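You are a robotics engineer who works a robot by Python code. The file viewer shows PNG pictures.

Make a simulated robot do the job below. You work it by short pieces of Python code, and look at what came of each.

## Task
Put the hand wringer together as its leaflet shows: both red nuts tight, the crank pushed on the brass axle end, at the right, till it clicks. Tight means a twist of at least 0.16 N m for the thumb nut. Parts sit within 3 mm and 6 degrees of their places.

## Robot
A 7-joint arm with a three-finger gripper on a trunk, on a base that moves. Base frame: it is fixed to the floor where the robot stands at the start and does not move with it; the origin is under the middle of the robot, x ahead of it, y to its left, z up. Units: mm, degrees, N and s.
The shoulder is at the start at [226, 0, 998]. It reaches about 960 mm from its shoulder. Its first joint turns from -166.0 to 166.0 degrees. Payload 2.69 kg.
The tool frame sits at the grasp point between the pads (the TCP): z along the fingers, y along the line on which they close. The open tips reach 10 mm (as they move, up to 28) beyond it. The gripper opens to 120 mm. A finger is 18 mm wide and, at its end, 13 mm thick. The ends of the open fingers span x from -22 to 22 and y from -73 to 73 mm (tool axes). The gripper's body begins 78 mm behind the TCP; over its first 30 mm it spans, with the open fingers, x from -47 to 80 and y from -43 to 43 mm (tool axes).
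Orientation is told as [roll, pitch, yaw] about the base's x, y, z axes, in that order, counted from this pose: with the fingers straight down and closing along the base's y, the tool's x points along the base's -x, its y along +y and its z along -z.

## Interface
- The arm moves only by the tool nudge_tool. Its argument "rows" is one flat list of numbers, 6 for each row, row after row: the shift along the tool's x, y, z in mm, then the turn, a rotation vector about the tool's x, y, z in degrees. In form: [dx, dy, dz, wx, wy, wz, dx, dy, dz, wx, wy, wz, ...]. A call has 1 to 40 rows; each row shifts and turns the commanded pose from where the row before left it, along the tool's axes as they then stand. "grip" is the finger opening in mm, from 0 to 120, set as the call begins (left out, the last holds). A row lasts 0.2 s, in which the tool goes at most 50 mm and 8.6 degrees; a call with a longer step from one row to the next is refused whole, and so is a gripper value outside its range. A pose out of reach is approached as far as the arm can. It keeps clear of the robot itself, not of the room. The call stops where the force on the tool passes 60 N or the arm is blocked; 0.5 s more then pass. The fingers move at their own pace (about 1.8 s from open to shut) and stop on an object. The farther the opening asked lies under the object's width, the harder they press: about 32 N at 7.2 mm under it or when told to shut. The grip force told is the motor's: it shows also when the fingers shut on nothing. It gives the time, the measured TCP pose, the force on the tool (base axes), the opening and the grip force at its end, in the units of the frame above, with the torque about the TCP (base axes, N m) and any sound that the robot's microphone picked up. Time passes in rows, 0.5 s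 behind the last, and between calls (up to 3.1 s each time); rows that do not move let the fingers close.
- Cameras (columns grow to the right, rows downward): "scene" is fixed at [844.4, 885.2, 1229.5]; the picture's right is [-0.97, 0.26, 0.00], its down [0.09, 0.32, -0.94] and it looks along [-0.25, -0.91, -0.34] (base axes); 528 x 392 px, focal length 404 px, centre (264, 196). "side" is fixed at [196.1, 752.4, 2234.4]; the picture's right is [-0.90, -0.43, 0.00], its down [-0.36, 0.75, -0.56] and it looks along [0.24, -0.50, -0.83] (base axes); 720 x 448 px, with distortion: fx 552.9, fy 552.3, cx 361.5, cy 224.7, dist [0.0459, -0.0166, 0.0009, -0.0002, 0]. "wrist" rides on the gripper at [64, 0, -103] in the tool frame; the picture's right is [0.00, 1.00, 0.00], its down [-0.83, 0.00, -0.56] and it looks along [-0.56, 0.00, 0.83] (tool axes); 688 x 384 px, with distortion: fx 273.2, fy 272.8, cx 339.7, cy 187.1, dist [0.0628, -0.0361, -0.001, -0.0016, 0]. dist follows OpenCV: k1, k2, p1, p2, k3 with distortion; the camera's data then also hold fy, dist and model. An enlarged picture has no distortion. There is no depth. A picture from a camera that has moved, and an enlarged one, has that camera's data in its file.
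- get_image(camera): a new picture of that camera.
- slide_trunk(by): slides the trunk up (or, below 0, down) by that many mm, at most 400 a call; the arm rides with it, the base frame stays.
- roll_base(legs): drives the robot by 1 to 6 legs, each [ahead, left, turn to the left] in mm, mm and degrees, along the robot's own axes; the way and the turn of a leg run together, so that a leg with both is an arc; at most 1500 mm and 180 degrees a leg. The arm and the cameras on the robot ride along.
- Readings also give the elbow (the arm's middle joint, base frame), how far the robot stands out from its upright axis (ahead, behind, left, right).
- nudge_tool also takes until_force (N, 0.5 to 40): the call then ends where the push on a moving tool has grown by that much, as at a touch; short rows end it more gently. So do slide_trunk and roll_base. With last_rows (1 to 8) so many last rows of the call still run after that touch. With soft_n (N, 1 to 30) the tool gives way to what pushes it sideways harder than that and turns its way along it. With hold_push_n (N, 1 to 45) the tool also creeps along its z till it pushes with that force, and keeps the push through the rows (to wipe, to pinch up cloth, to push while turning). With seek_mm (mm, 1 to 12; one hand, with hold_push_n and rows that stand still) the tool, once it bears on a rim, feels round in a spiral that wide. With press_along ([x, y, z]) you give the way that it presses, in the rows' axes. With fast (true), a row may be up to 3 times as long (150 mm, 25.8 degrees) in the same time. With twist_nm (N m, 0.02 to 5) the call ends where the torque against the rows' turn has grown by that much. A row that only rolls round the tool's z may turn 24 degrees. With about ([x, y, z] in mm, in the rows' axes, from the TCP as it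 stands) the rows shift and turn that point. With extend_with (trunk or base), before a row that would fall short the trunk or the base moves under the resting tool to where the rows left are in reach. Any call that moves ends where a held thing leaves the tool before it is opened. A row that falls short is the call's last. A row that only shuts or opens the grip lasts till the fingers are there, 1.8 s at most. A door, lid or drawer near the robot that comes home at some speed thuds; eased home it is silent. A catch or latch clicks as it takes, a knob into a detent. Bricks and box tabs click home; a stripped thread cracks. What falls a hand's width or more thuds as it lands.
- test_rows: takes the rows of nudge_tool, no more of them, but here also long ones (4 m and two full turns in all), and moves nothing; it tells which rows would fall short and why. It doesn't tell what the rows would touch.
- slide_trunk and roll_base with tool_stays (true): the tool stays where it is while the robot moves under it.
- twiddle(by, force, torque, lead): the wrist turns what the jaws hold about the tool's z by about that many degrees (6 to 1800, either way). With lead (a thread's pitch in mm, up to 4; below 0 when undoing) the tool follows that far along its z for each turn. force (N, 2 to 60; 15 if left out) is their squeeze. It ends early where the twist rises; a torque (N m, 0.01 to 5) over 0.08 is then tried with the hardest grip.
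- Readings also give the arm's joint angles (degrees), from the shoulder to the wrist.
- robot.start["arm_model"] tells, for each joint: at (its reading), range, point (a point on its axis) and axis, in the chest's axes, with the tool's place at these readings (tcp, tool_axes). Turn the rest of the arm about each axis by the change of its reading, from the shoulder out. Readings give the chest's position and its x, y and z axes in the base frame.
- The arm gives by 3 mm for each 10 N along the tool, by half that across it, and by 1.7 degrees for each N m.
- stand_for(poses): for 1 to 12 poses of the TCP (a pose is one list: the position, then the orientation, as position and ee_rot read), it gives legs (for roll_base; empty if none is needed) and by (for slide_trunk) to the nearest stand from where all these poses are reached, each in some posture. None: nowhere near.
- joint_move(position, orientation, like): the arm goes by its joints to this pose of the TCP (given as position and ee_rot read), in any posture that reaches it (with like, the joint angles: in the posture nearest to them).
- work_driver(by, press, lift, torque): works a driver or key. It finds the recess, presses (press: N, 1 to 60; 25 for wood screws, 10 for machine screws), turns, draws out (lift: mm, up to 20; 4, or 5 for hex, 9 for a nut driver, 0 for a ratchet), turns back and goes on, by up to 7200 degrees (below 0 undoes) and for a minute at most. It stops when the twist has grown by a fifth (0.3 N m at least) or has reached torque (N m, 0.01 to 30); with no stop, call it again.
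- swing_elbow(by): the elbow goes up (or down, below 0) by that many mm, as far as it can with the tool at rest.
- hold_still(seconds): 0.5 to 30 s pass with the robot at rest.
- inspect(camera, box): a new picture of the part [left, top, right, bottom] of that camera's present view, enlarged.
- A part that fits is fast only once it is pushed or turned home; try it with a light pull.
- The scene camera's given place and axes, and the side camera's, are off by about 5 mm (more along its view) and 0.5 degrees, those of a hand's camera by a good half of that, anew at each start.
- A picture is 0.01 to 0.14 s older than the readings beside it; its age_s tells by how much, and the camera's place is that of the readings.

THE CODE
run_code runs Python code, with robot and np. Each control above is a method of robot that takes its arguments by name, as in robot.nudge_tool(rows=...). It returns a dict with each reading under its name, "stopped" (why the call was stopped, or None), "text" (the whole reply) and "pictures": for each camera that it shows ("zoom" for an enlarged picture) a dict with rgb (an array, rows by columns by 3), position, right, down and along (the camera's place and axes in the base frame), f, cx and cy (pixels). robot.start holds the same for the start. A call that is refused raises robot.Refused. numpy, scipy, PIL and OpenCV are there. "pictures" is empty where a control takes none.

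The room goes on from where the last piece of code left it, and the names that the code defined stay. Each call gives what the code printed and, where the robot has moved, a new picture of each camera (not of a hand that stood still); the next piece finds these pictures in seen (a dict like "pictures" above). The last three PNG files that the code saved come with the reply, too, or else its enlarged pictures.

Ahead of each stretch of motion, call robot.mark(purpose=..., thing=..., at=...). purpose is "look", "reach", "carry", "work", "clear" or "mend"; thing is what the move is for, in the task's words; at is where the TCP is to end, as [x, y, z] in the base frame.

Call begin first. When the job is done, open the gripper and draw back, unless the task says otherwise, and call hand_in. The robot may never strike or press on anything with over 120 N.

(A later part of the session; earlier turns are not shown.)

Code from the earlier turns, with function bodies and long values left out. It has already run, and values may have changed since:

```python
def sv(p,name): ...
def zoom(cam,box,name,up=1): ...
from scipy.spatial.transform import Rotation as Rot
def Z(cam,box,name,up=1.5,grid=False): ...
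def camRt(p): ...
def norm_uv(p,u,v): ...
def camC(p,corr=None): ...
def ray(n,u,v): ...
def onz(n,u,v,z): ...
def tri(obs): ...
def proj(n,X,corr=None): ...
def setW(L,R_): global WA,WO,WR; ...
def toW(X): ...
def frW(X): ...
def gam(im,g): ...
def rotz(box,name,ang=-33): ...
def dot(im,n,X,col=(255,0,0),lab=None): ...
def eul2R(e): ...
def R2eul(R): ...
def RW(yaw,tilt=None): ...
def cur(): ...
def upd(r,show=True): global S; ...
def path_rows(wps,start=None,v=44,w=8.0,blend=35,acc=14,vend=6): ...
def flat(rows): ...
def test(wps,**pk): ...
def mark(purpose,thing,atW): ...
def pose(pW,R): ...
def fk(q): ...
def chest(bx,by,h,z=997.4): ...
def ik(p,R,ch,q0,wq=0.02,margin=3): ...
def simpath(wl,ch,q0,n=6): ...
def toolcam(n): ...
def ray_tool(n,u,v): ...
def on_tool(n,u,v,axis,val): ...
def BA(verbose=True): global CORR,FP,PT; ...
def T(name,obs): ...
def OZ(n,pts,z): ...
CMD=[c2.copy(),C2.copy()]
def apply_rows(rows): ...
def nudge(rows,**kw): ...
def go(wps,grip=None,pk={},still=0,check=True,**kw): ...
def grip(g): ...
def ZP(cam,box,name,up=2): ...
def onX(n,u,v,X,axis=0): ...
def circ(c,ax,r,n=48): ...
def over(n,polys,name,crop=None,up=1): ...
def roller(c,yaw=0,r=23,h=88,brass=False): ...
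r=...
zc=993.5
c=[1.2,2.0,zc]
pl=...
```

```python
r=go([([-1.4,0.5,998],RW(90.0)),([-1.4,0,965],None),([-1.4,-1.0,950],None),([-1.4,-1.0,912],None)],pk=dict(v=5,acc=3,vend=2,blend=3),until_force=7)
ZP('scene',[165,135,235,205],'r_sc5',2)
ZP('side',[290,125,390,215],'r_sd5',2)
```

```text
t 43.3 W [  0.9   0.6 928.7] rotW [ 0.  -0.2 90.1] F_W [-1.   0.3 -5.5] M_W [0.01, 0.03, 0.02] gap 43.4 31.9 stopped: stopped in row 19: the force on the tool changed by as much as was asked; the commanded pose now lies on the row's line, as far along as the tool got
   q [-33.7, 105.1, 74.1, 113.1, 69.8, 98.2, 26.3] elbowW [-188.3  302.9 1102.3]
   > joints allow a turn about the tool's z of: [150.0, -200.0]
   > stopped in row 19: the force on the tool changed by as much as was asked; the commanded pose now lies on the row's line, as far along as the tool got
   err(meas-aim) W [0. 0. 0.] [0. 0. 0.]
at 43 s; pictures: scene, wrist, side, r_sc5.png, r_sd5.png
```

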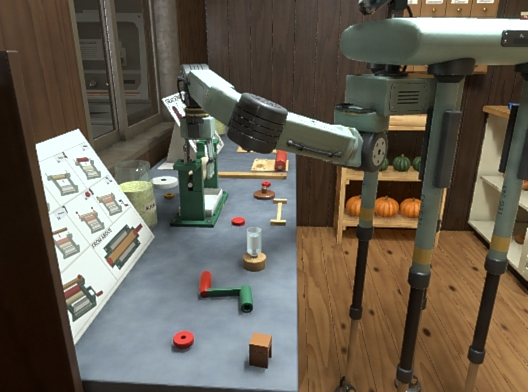

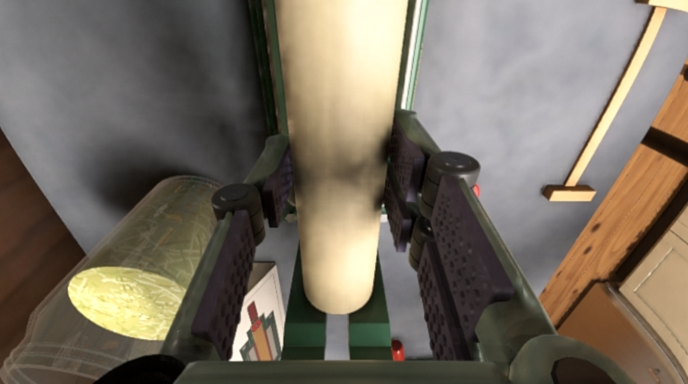

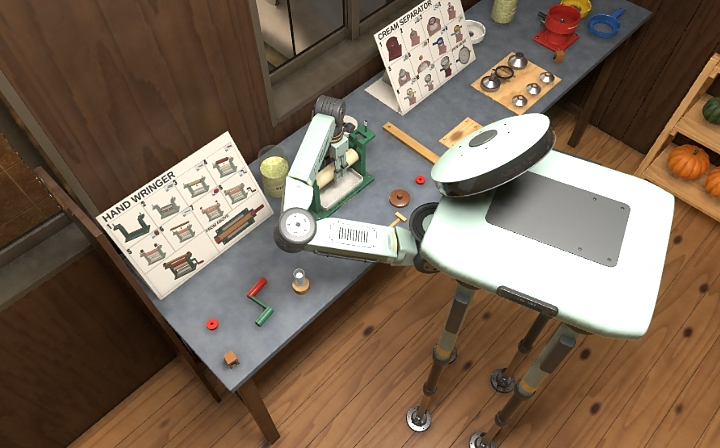

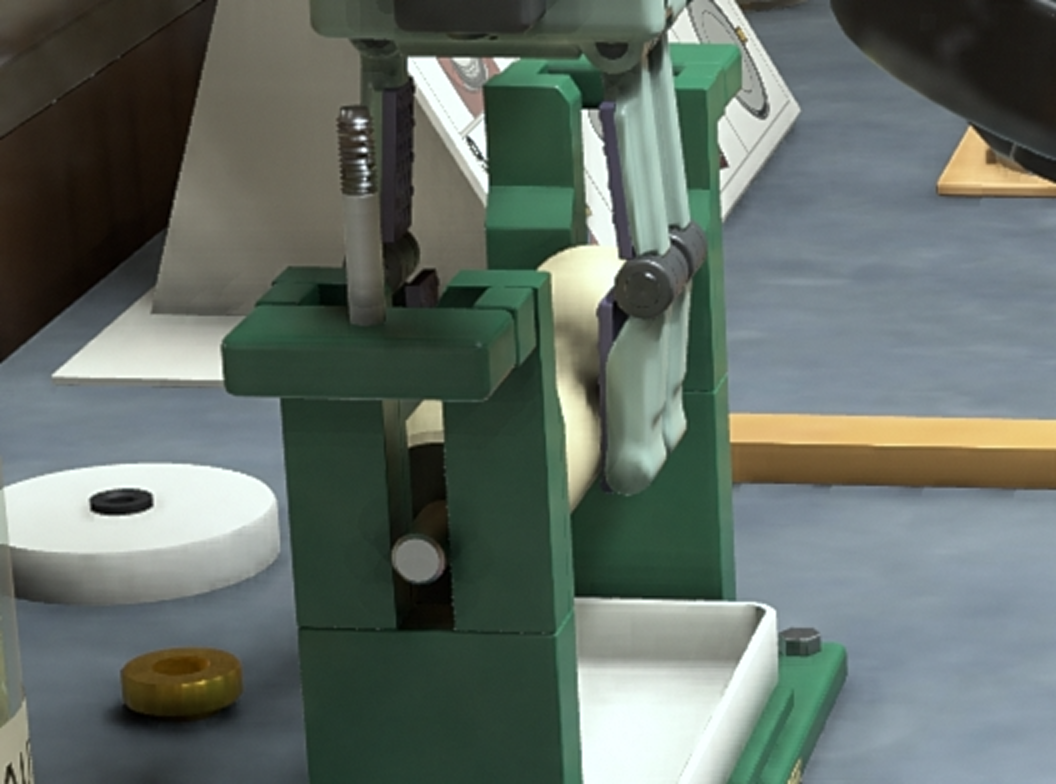

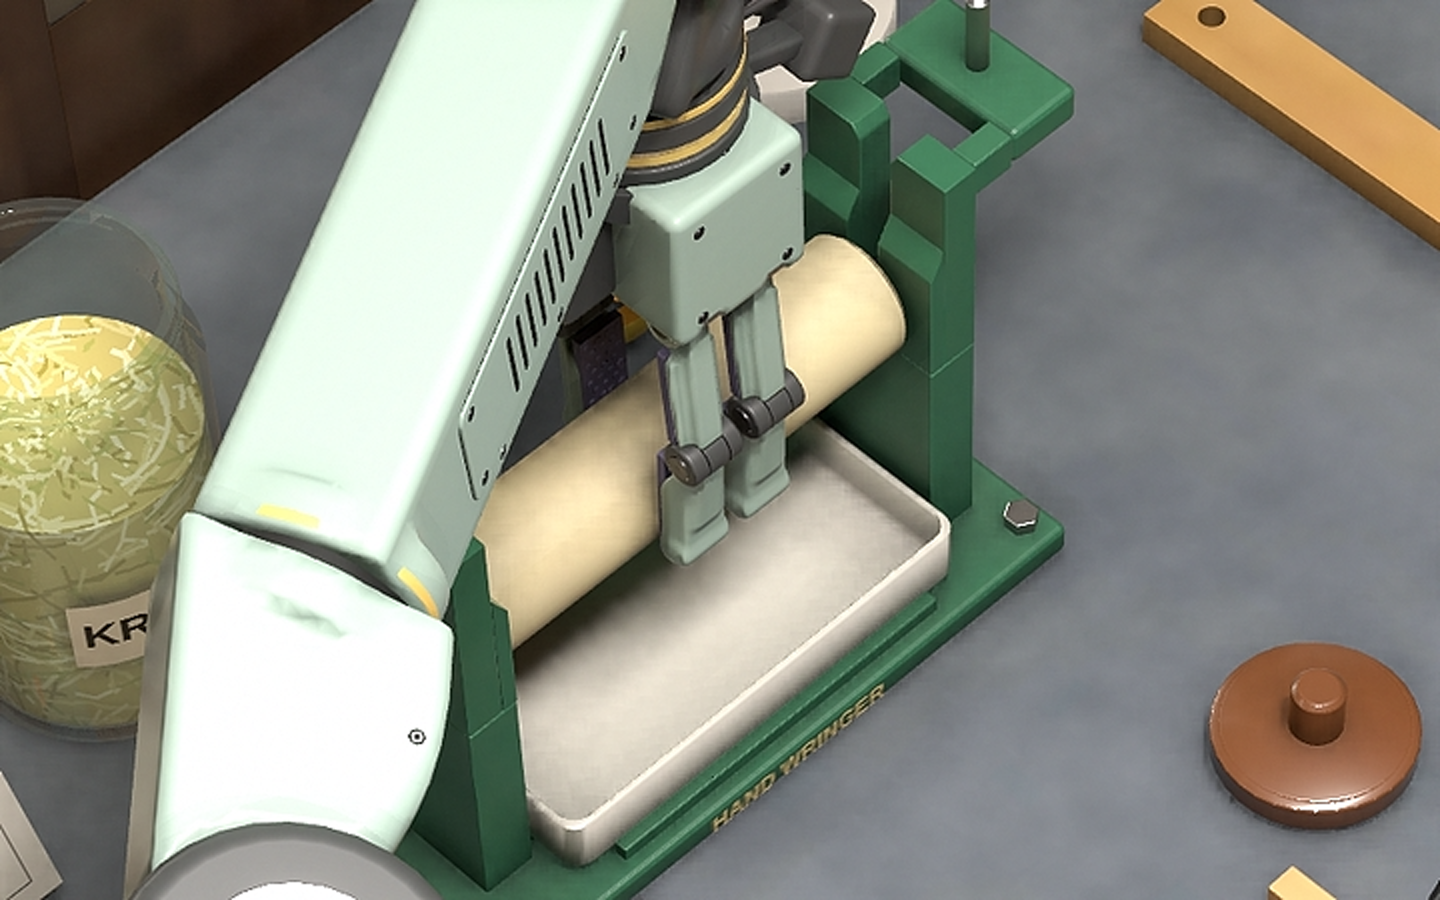

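```python
print('left end',onX('r_sc5',419,560,113.3,1))
def nudge(rows,**kw):
    rows=flat(rows); r=upd(robot.nudge_tool(rows=rows,**kw)); st=r['stopped'] or ''
    if 'on the row' in st:
        import re; k=int(re.search(r'row (\d+)',st).group(1)); rr=np.reshape(rows,(-1,6)); pm=cur()[0]; best=None; p,R=CMD
        for i in range(k):
            d=R@rr[i,:3]; t=np.clip((pm-p)@d/max(d@d,1e-9),0,1); q=p+t*d; e=np.linalg.norm(pm-q)
            if best is None or e<=best[0]: best=(e,q,R@Rot.from_rotvec(np.radians(rr[i,3:]*t)).as_matrix())
            p=p+d; R=R@Rot.from_rotvec(np.radians(rr[i,3:])).as_matrix()
        CMD[0],CMD[1]=best[1],best[2]
    elif st or any(k in kw for k in('hold_push_n','soft_n','seek_mm','about')): CMD[0],CMD[1]=cur()
    else: apply_rows(rows)
    p,R=cur(); print('   aimW',toW(CMD[0]),'err(meas-aim) W',(p-CMD[0])@WR,np.degrees(Rot.from_matrix(R@CMD[1].T).as_rotvec())@WR)
    return r
CMD[0]=frW([-1.4,-1.0,928.7]); CMD[1]=RW(90)
r=go([([-2.2,-1.2,927],None),([-2.2,-1.2,911],None)],pk=dict(v=3,acc=2,vend=2,blend=1),until_force=8)
ZP('scene',[165,135,235,205],'r_sc5',2)
```

```text
left end [ -0.5 113.3 915. ]
t 44.4 W [  1.1   0.4 927. ] rotW [-0.3 -0.1 90. ] F_W [ 3.4  0.2 -5.3] M_W [0.04, -0.08, 0.0] gap 43.4 32.3 stopped: stopped in row 3: the force on the tool changed by as much as was asked; the commanded pose now lies on the row's line, as far along as the tool got
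   q [-33.8, 105.1, 74.1, 113.5, 70.0, 98.0, 26.2] elbowW [-191.   302.6 1101.1]
   > joints allow a turn about the tool's z of: [150.0, -200.0]
   > stopped in row 3: the force on the tool changed by as much as was asked; the commanded pose now lies on the row's line, as far along as the tool got
   aimW [ -1.6  -1.  928.2] err(meas-aim) W [ 2.7  1.4 -1.2] [ 0.1 -0.3 -0. ]
at 44 s; pictures: scene, wrist, side, r_sc5.png
```

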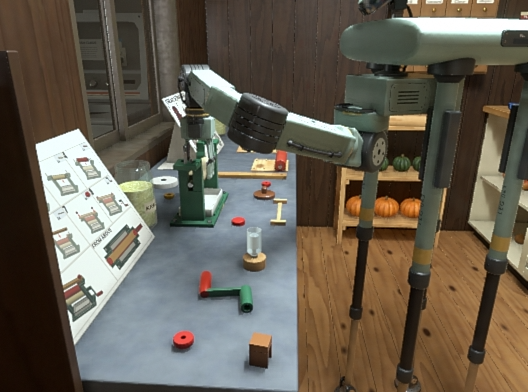

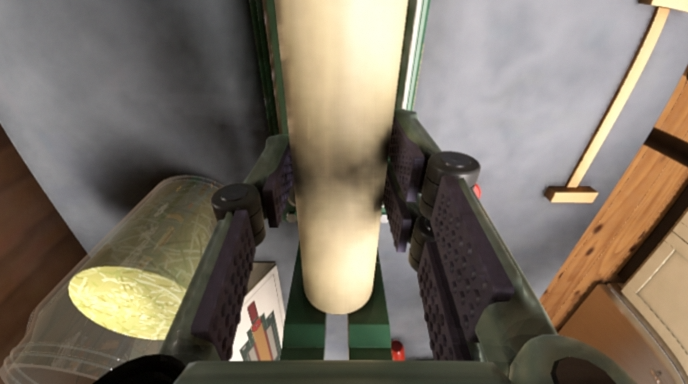

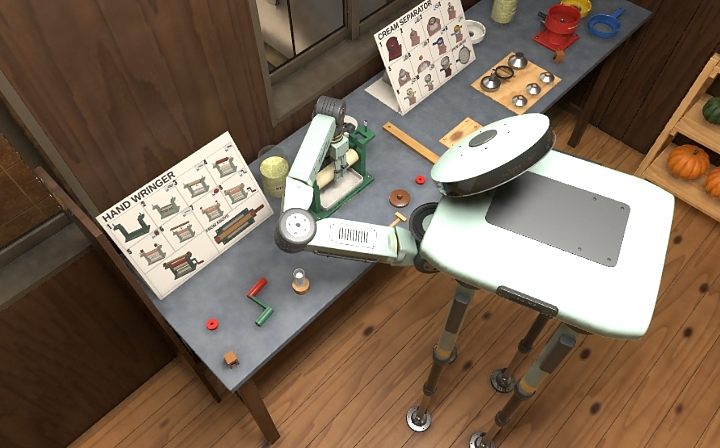

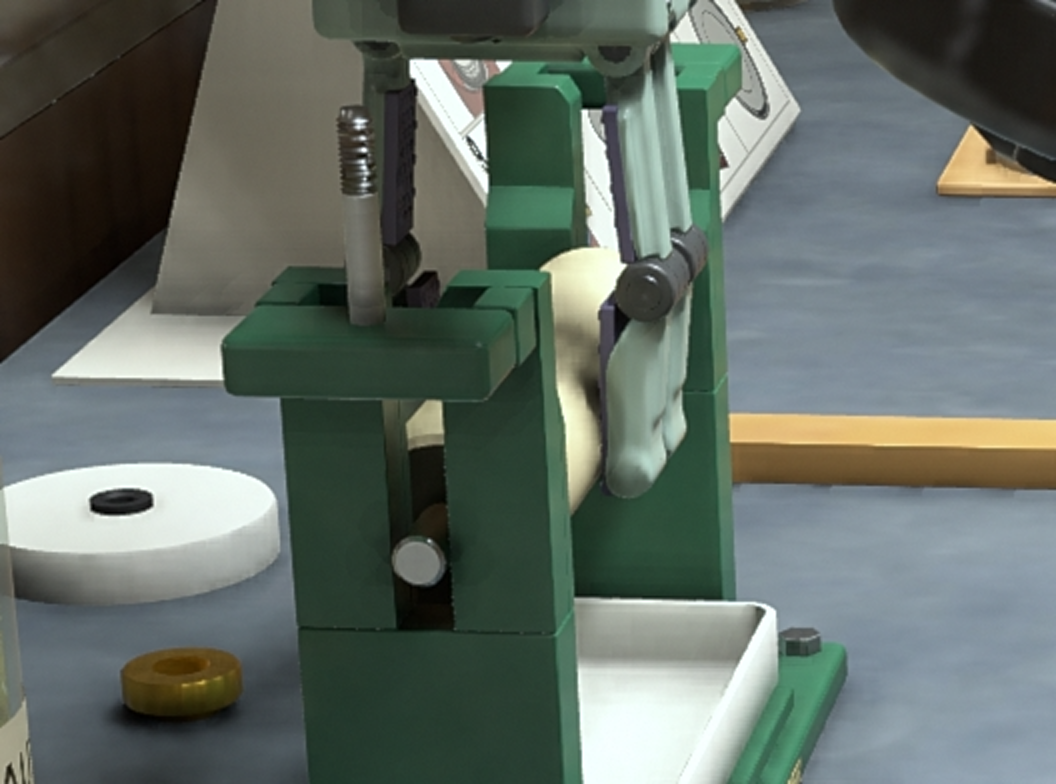

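```python
r=go([([0.0,-1.0,926.5],None),([0.0,-1.0,911],None)],pk=dict(v=3,acc=2,vend=2,blend=1),until_force=9)
ZP('scene',[165,135,235,205],'r_sc5',2)
```

```text
t 46.5 W [  0.2   0.3 915.2] rotW [ 0.1 -0.1 89.9] F_W [-0.6  0.3 -1.9] M_W [-0.03, 0.01, -0.03] gap 43.4 32.5 stopped: stopped in row 7: the force on the tool changed by as much as was asked; the commanded pose now lies on the row's line, as far along as the tool got
   q [-33.6, 104.3, 75.4, 113.9, 70.9, 97.2, 26.1] elbowW [-185.2  304.9 1097.8]
   > joints allow a turn about the tool's z of: [150.0, -200.0]
   > stopped in row 7: the force on the tool changed by as much as was asked; the commanded pose now lies on the row's line, as far along as the tool got
   aimW [ -0.   -1.  915.2] err(meas-aim) W [0.2 1.3 0. ] [ 0.1  0.1 -0.1]
at 46 s; pictures: scene, wrist, side, r_sc5.png
```

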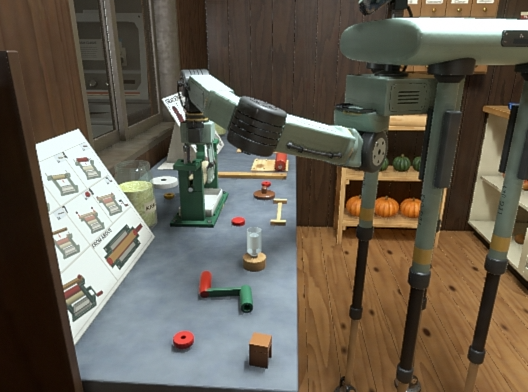

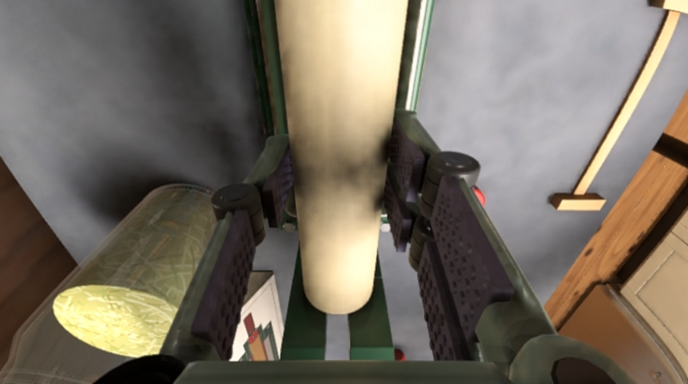

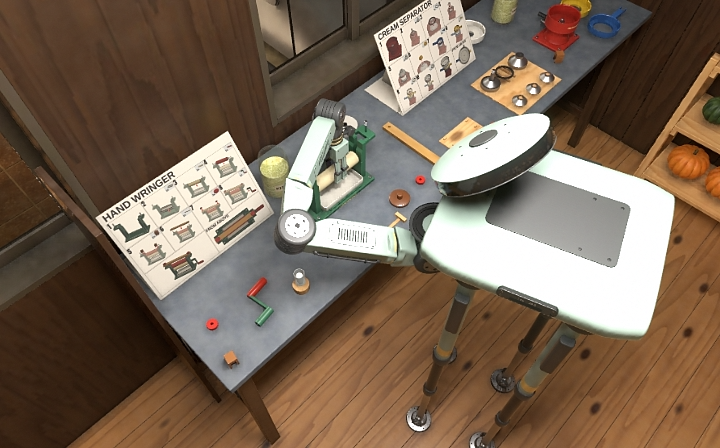

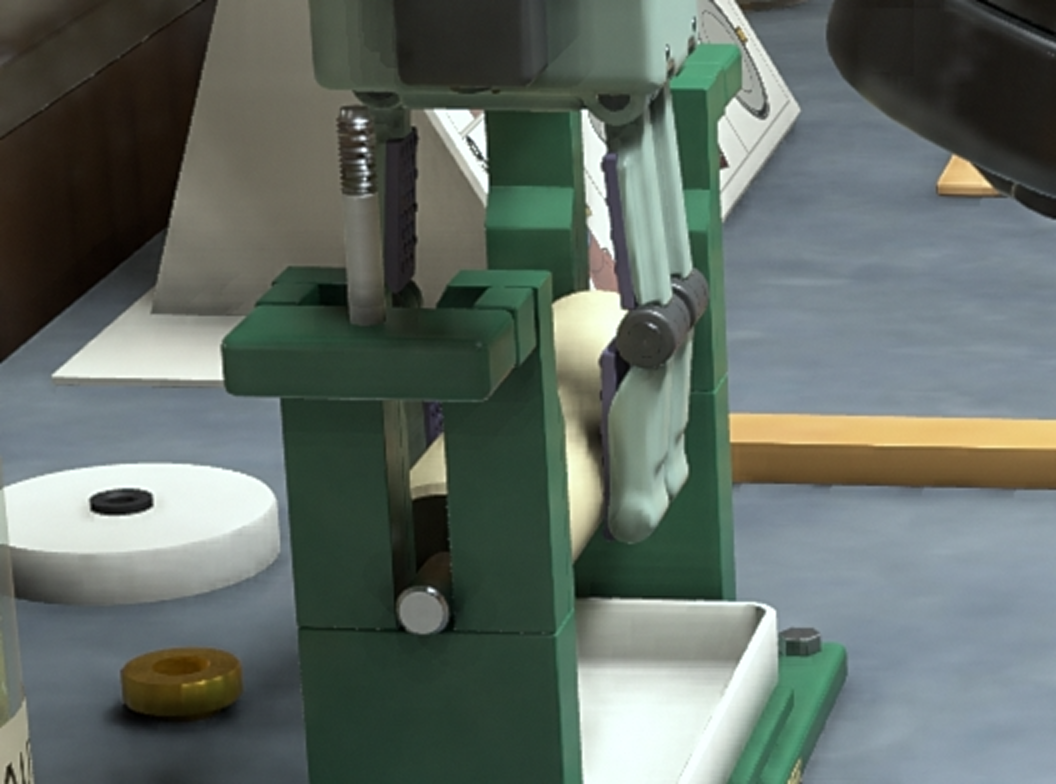

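```python
mark('clear','cream roller',[0,-1,975])
r=grip(62)
mark('reach','red roller',[-211,-480.5,844.5])
r=go([([0,-1,985],RW(90)),([-110,-30,990],None),([-211,-440,960],None),([-211,-481,905],None),([-211,-481,845],None)],pk=dict(v=40,blend=35,acc=8,vend=3))
if r and not r['stopped'] and abs(r['force'][2])<3:
    ZP('wrist',[160,0,540,320],'r_w6',2)
    ZP('side',[290,125,390,215],'r_sd6',2)
```

```text
t 47.2 W [  0.3   0.2 915.2] rotW [ 0.1 -0.1 90.1] F_W [-0.2 -0.1  0. ] M_W [0.0, 0.02, 0.01] gap 62.1 0.1 stopped: None
   q [-33.6, 104.2, 75.4, 113.9, 70.9, 97.2, 26.1] elbowW [-185.2  304.9 1097.8]
   > mean force: [0.03, 0.2, -0.76]
   > joints allow a turn about the tool's z of: [150.0, -200.0]
   aimW [ -0.   -1.  915.2] err(meas-aim) W [0.3 1.2 0. ] [0.1 0.1 0.1]
t 52.3 W [-212.2 -480.9  844.9] rotW [ 0.1 -0.1 90.1] F_W [-2.   0.3 -0.5] M_W [-0.02, -0.02, 0.02] gap 62.1 0.0 stopped: None
   q [44.2, 104.6, 93.7, 86.0, 75.0, 87.5, -20.1] elbowW [-119.7 -131.7 1085.3]
   > joints allow a turn about the tool's z of: [190.0, -160.0]
   aimW [-211. -481.  845.] err(meas-aim) W [-1.2  0.1 -0.1] [0.1 0.1 0.1]
at 52 s; pictures: scene, wrist, side, r_w6.png, r_sd6.png
```

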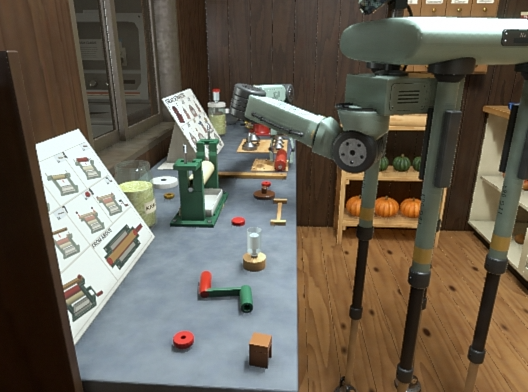

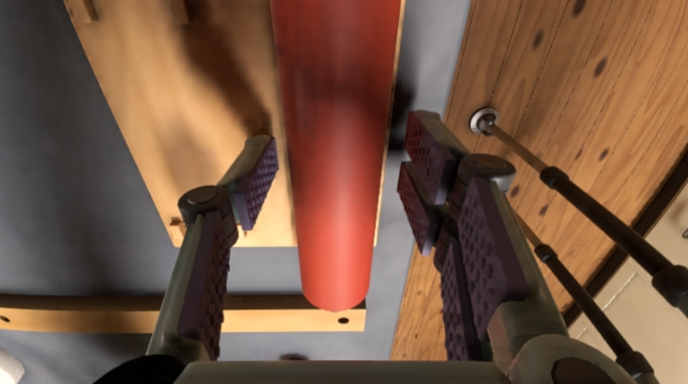

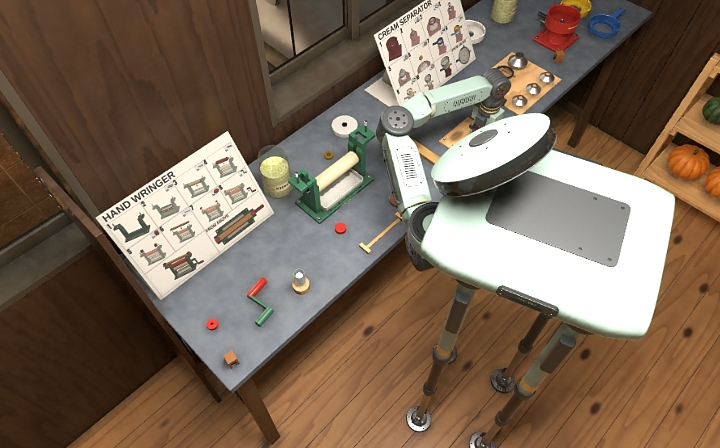

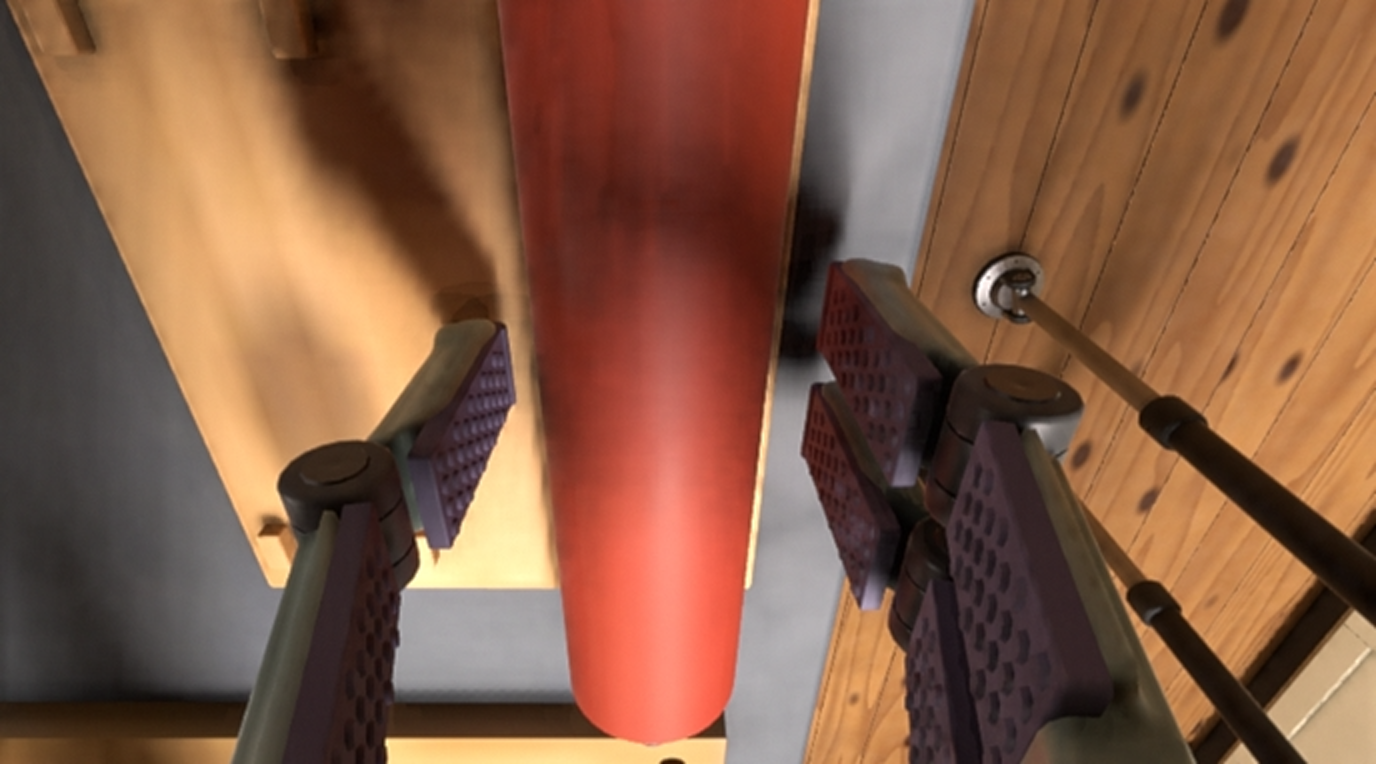

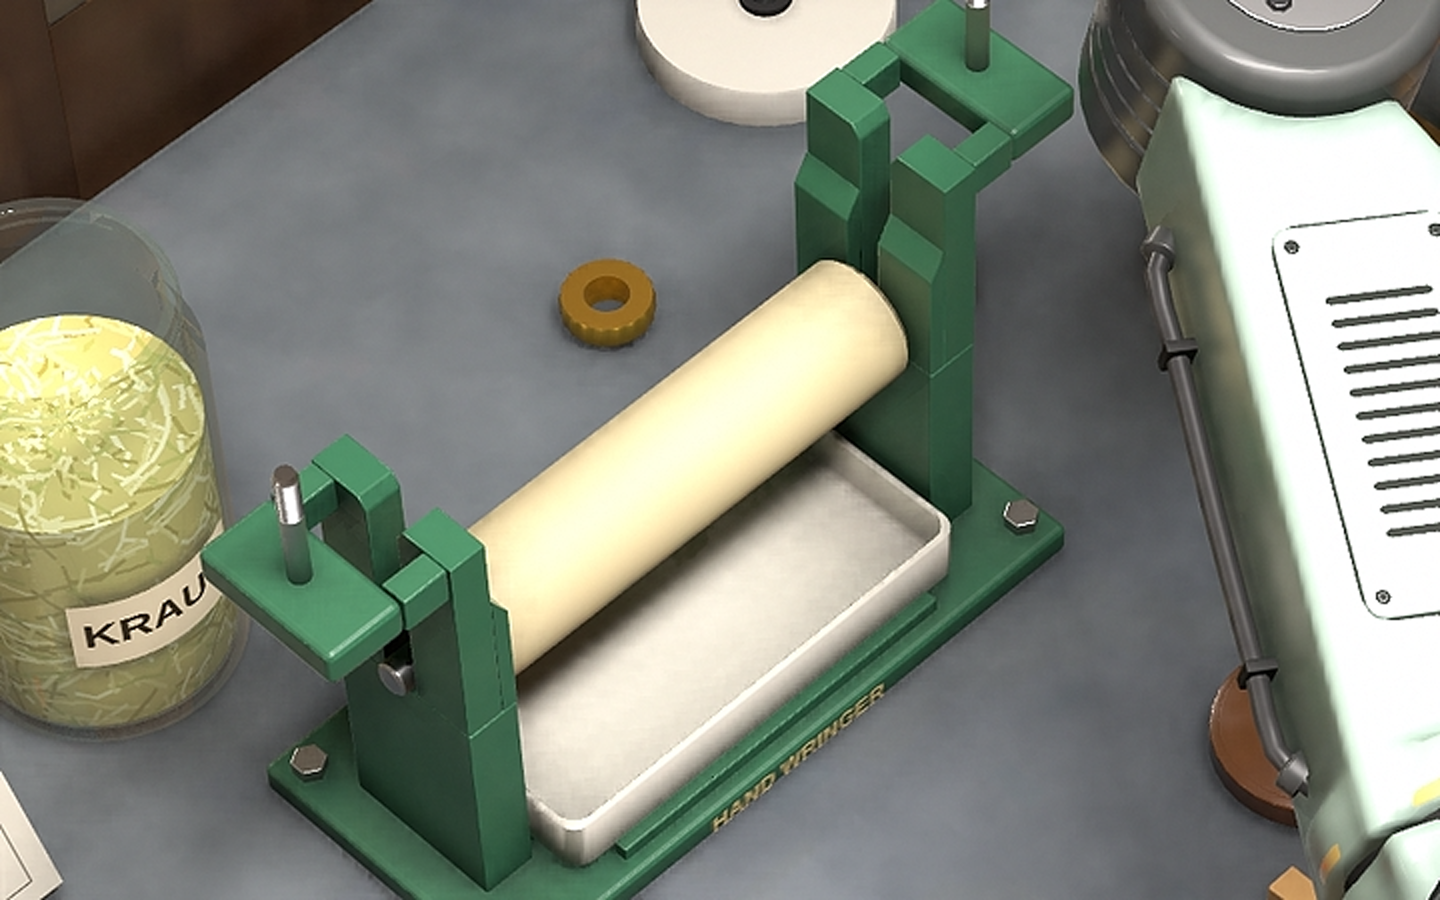

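```python
T('cream left end',[('r_sd6',395,679),('r_sc5',422,609)])
r=grip(30)
if 40<r['finger_gap']<46:
    mark('carry','red roller',[0,0,960])
    r=go([([-210,-478,915],RW(90)),([-125,-200,1016],None),([-85,0,1016],None),([-0.7,0,1016],None),([-0.7,0,1006],None)],pk=dict(v=34,blend=45,acc=7,vend=3))
    ZP('wrist',[160,0,540,320],'r_w7',2)
    ZP('scene',[165,125,235,195],'r_sc7',2)
    ZP('side',[290,115,390,205],'r_sd7',2)
```

```text
cream left end W [ -0.4 111.9 902.7] [0.4, 0.4]
t 53.2 W [-209.1 -481.2  844.4] rotW [ 0.  -0.1 90.2] F_W [3.8 0.7 1.3] M_W [0.09, -0.03, 0.0] gap 43.5 31.6 stopped: None
   q [44.2, 104.6, 93.8, 85.9, 75.1, 87.5, -20.0] elbowW [-120.  -134.6 1089.1]
   > mean force: [1.47, -0.87, 0.36]
   > joints allow a turn about the tool's z of: [190.0, -160.0]
   aimW [-211. -481.  845.] err(meas-aim) W [ 1.9 -0.2 -0.6] [0.1 0.  0.2]
t 58.5 W [   0.6    0.2 1005.7] rotW [ 0.1 -0.1 90.1] F_W [-0.8  0.2 -5. ] M_W [0.04, 0.01, 0.01] gap 43.3 31.4 stopped: None
   q [-31.0, 107.6, 65.6, 106.1, 65.3, 107.3, 26.7] elbowW [-180.5  287.4 1121.8]
   > joints allow a turn about the tool's z of: [150.0, -200.0]
   aimW [  -0.7    0.  1006. ] err(meas-aim) W [ 1.3  0.2 -0.3] [0.1 0.1 0.1]
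at 59 s; pictures: scene, wrist, side, r_w7.png, r_sc7.png, r_sd7.png
```

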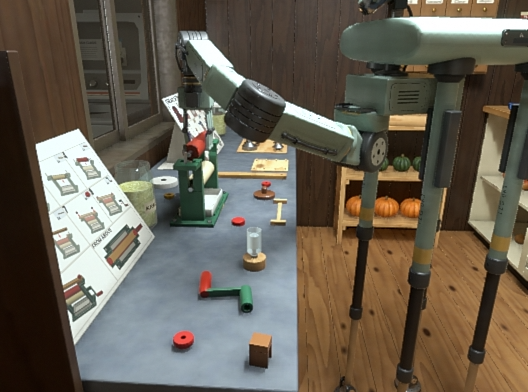

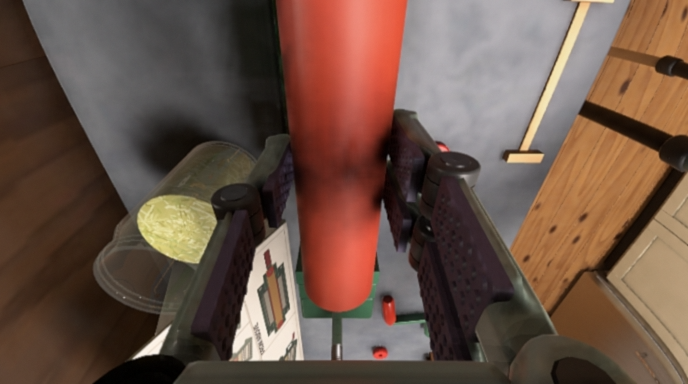

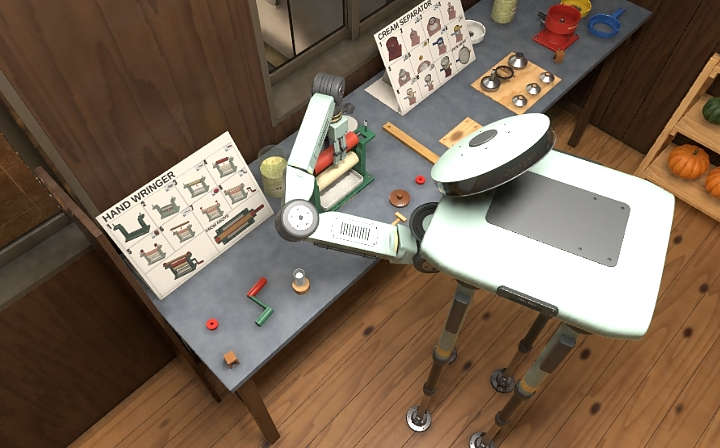

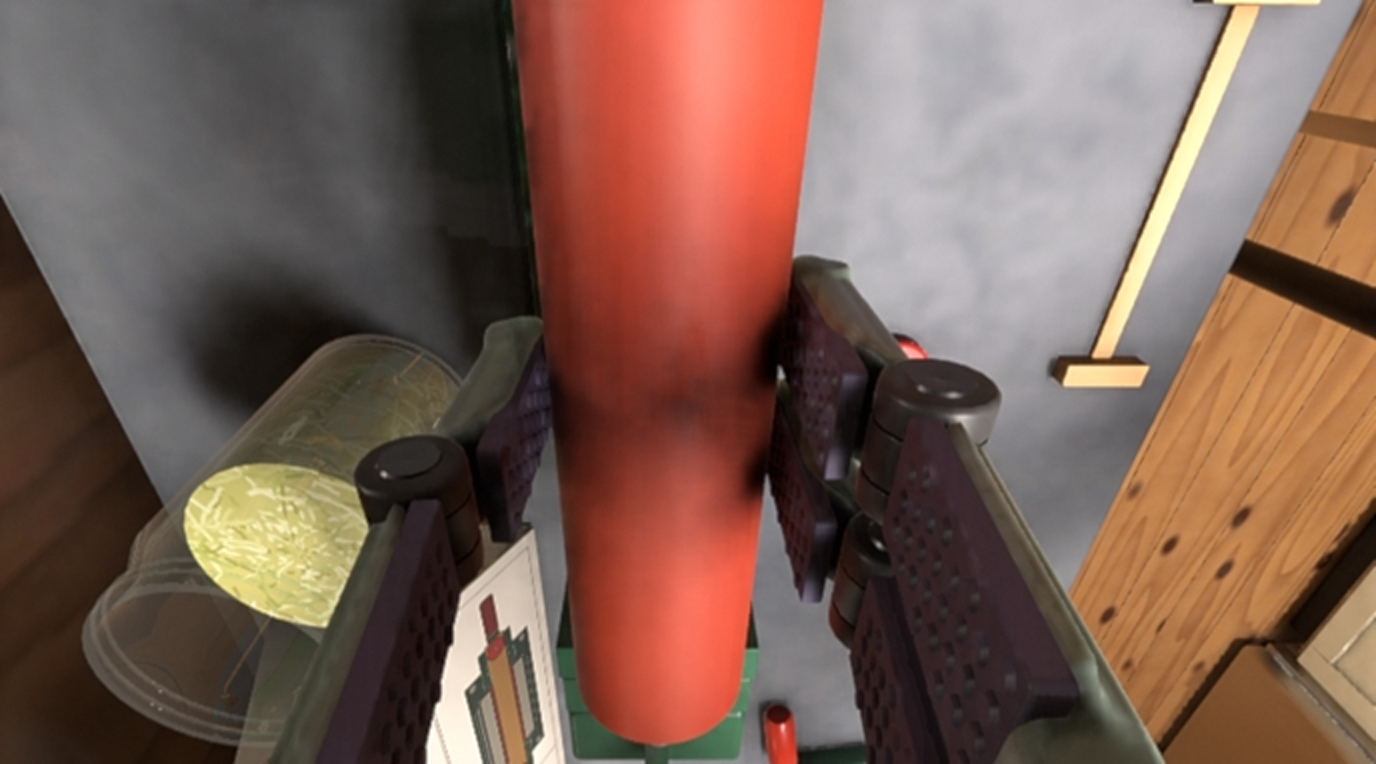

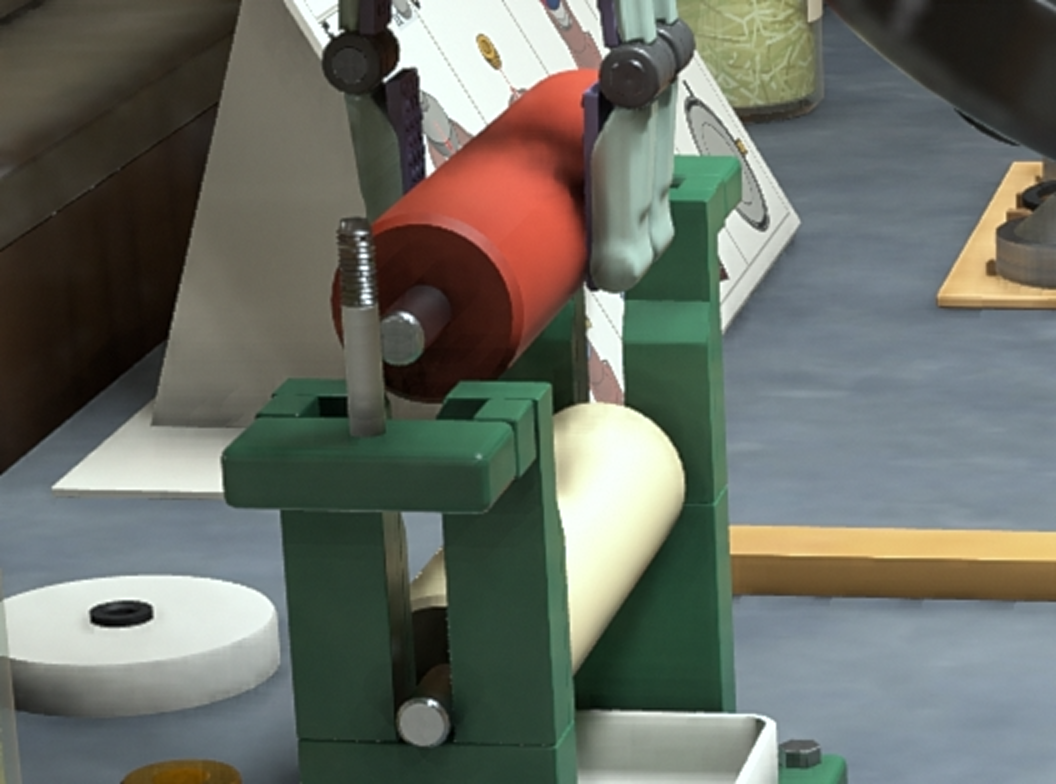

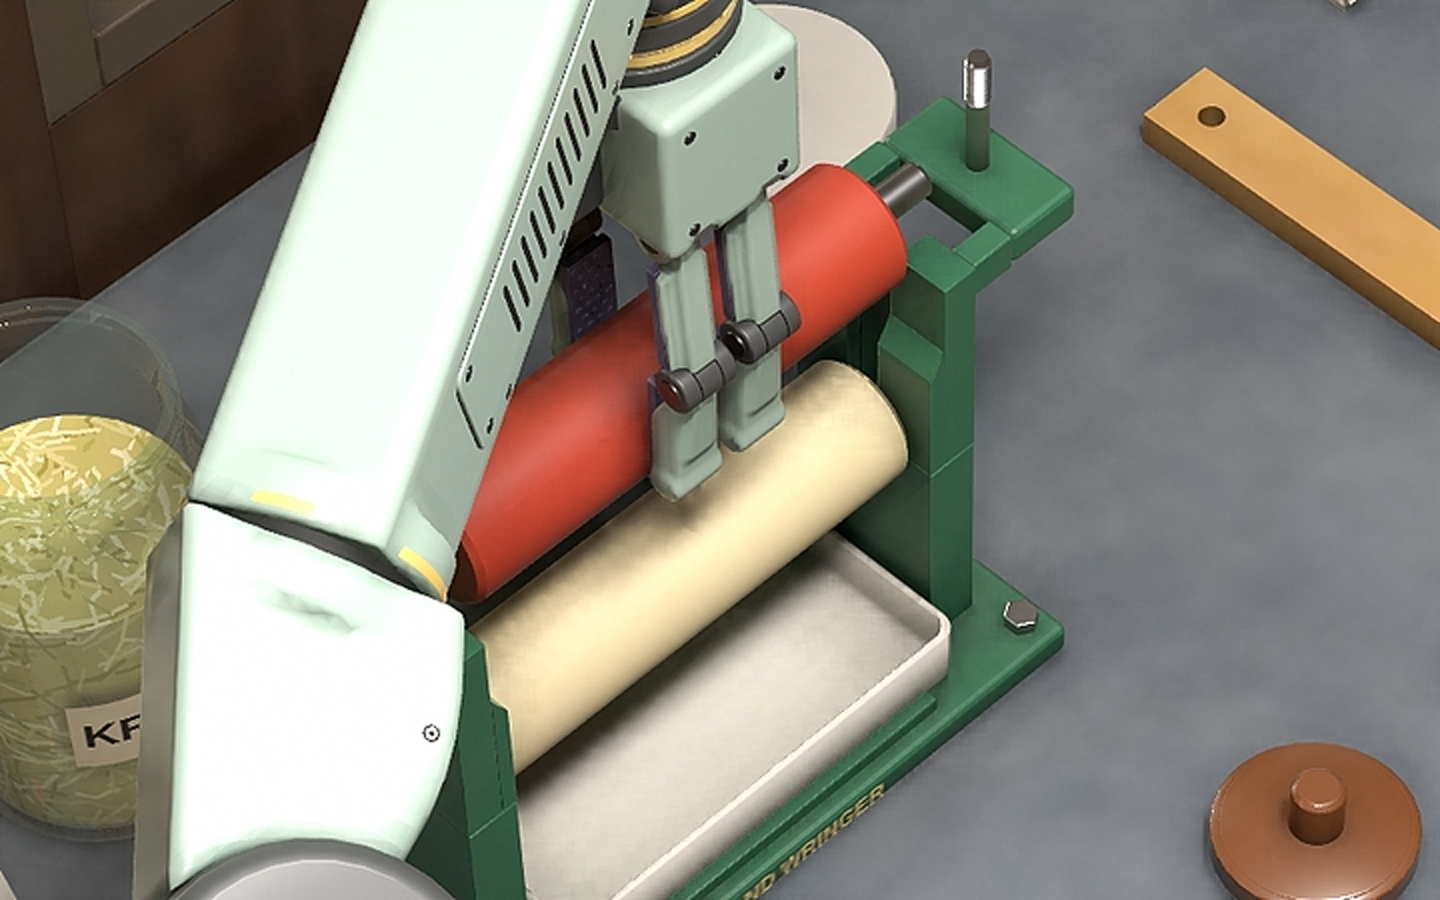

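```python
print('left end',onX('r_sc7',402,338,112.3,1),'face',onX('r_sc7',426,312,87.5,1))
OZ('r_sd7',[(917,181)],992.3)
pl=roller([0,-0.6,992.3],r=20.5)+roller([0,-0.8,902.7],r=20.5)
over('r_sc7',pl,'a.png',crop=[200,40,800,780],up=1.3); over('r_sd7',pl,'b.png',crop=[420,130,1000,660],up=2)
```

```text
left end [ -1.2 112.3 991.7] face [ -0.4  87.5 991.5]
[[-0.9, -112.6]]
at 59 s; pictures: a.png, b.png
```

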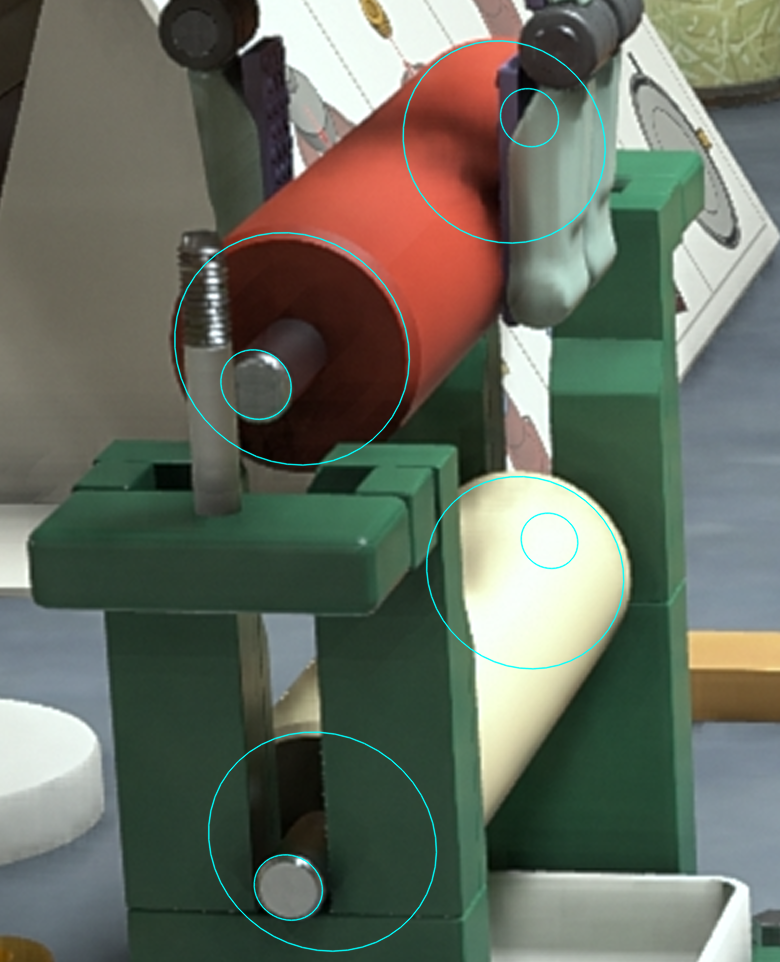

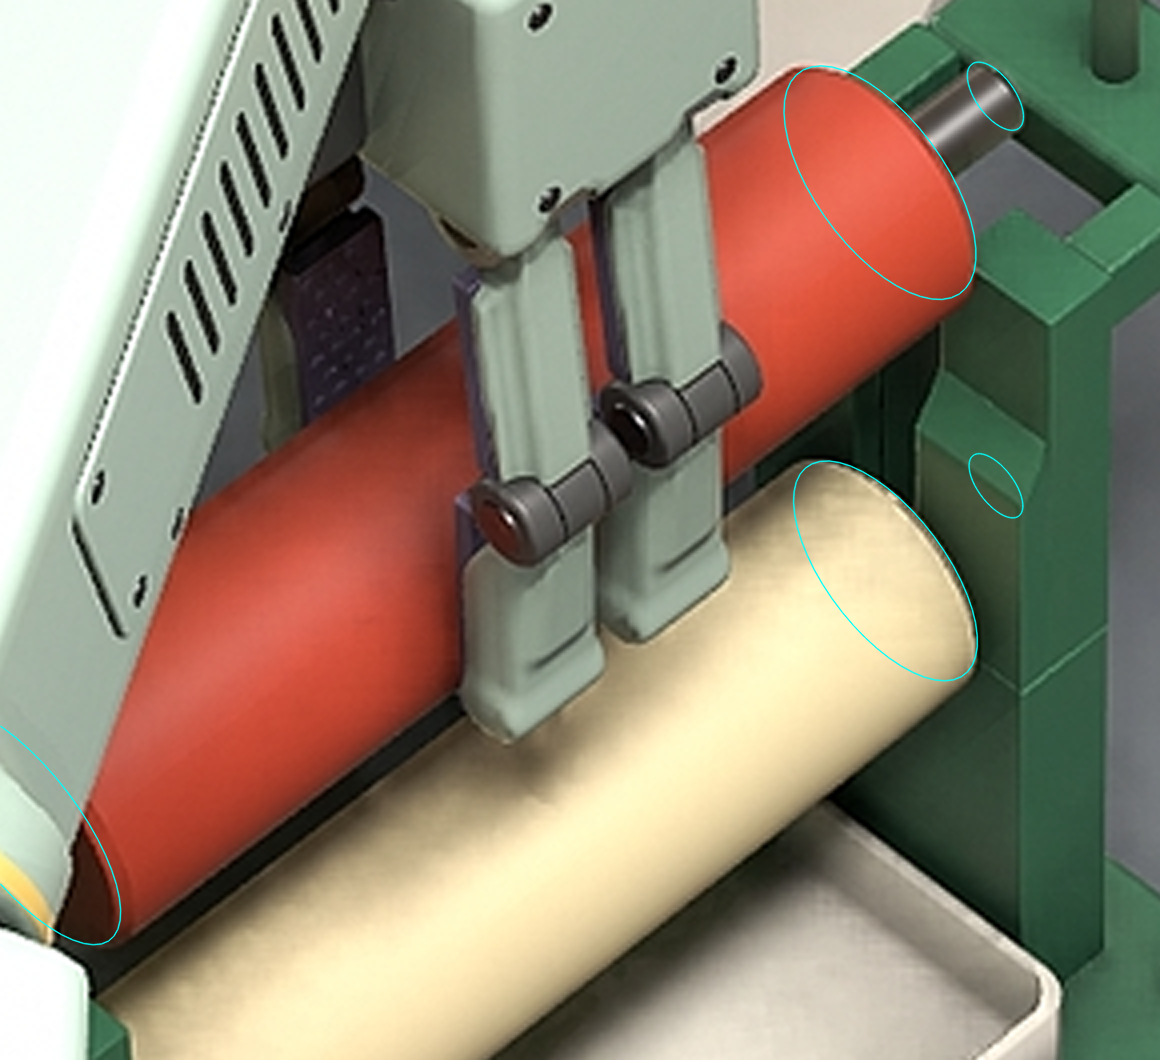

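```python
r=go([([0,0.2,1000],None),([0,0.2,955],None)],pk=dict(v=4.5,acc=3,vend=2,blend=2),until_force=9)
ZP('scene',[165,135,235,205],'r_sc8',2)
```

```text
t 61.7 W [  0.4   0.5 961.4] rotW [ 0.1 -0.1 90.1] F_W [ 0.9  1.3 -2.4] M_W [-0.09, 0.01, 0.06] gap 43.3 32.0 stopped: stopped in row 13: the force on the tool changed by as much as was asked; the commanded pose now lies on the row's line, as far along as the tool got
   q [-33.2, 107.3, 71.2, 110.4, 66.8, 100.7, 27.0] elbowW [-188.5  296.1 1115.5]
   > joints allow a turn about the tool's z of: [150.0, -200.0]
   > stopped in row 13: the force on the tool changed by as much as was asked; the commanded pose now lies on the row's line, as far along as the tool got
   aimW [ -0.    0.2 961.4] err(meas-aim) W [0.4 0.3 0. ] [0.1 0.1 0.1]
at 62 s; pictures: scene, wrist, side, r_sc8.png
```

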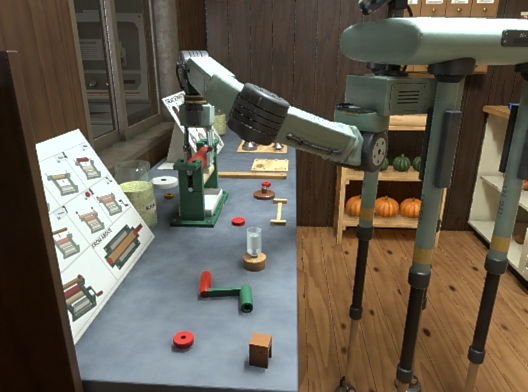

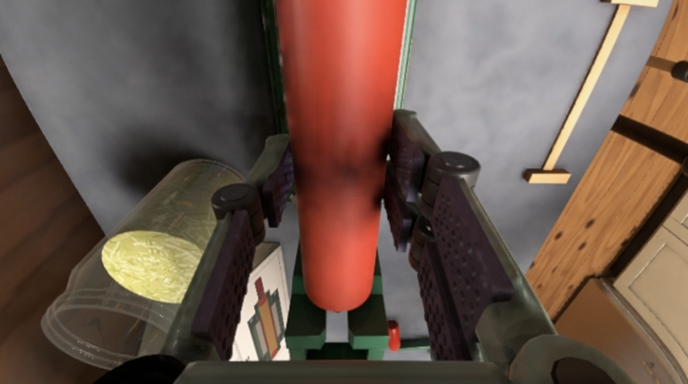

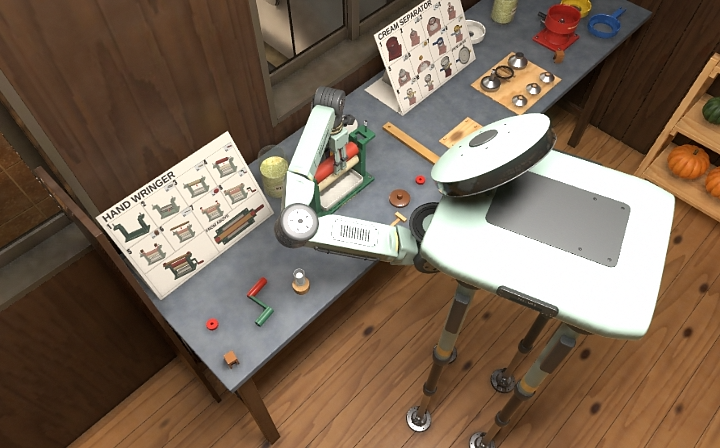

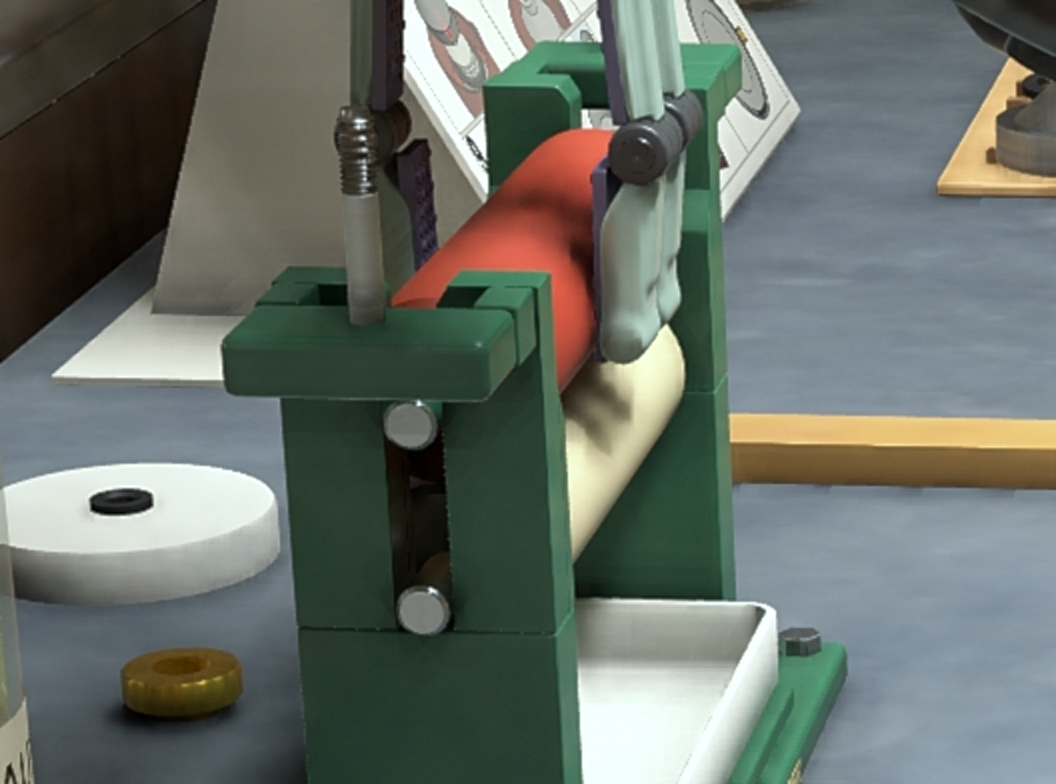

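```python
print('red left end',onX('r_sc8',411,424,112.3,1),'tip',onX('r_sc7',612,291,20,1))
mark('clear','red roller',[0,0,1020])
r=grip(58)
B1=toW((PT['A']+PT['B']+PT['C']+PT['D'])/4); d=toW(PT['A'])-toW(PT['B'])+toW(PT['D'])-toW(PT['C']); b1yaw=np.degrees(np.arctan2(d[1],d[0])); print(B1,b1yaw)
mark('reach','left block',[B1[0],B1[1],851.5])
r=go([([0,0,1025],RW(90)),([-115,30,1025],None),([-205,480,980],RW(90+b1yaw)),([B1[0],B1[1],905],None)],pk=dict(v=42,blend=40,acc=9,vend=4))
ZP('wrist',[220,60,460,260],'b_w1',2)
ZP('scene',[215,280,310,380],'b_sc1',2)
```

```text
red left end [ -0.4 112.3 946.5] tip [-28.3  20.  980.8]
t 62.5 W [ -1.9  -0.5 960.9] rotW [ 0.1 -0.1 90.1] F_W [-1.1 -0.5  0.5] M_W [0.0, -0.01, 0.01] gap 57.8 0.0 stopped: None
   q [-33.3, 107.3, 71.2, 110.6, 66.8, 100.7, 26.9] elbowW [-188.5  296.1 1115.5]
   > mean force: [0.18, 0.37, -0.69]
   > joints allow a turn about the tool's z of: [150.0, -200.0]
   aimW [ -0.    0.2 961.4] err(meas-aim) W [-1.9 -0.7 -0.5] [0.1 0.1 0.1]
[-216.1  587.   841.1] -10.017129348813953
t 67.4 W [-217.8  587.6  906.1] rotW [ 0.2 -0.1 80. ] F_W [-0.4  0.5  0.3] M_W [0.02, 0.05, 0.01] gap 57.8 0.1 stopped: None
   q [-91.0, 101.1, 81.5, 80.6, 80.4, 100.3, 128.2] elbowW [-509.8  388.  1072.6]
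   > joints allow a turn about the tool's z of: [40.0, -200.0]
   aimW [-216.1  587.   905. ] err(meas-aim) W [-1.7  0.6  1.1] [ 0.1  0.2 -0. ]
at 67 s; pictures: scene, wrist, side, b_w1.png, b_sc1.png
```

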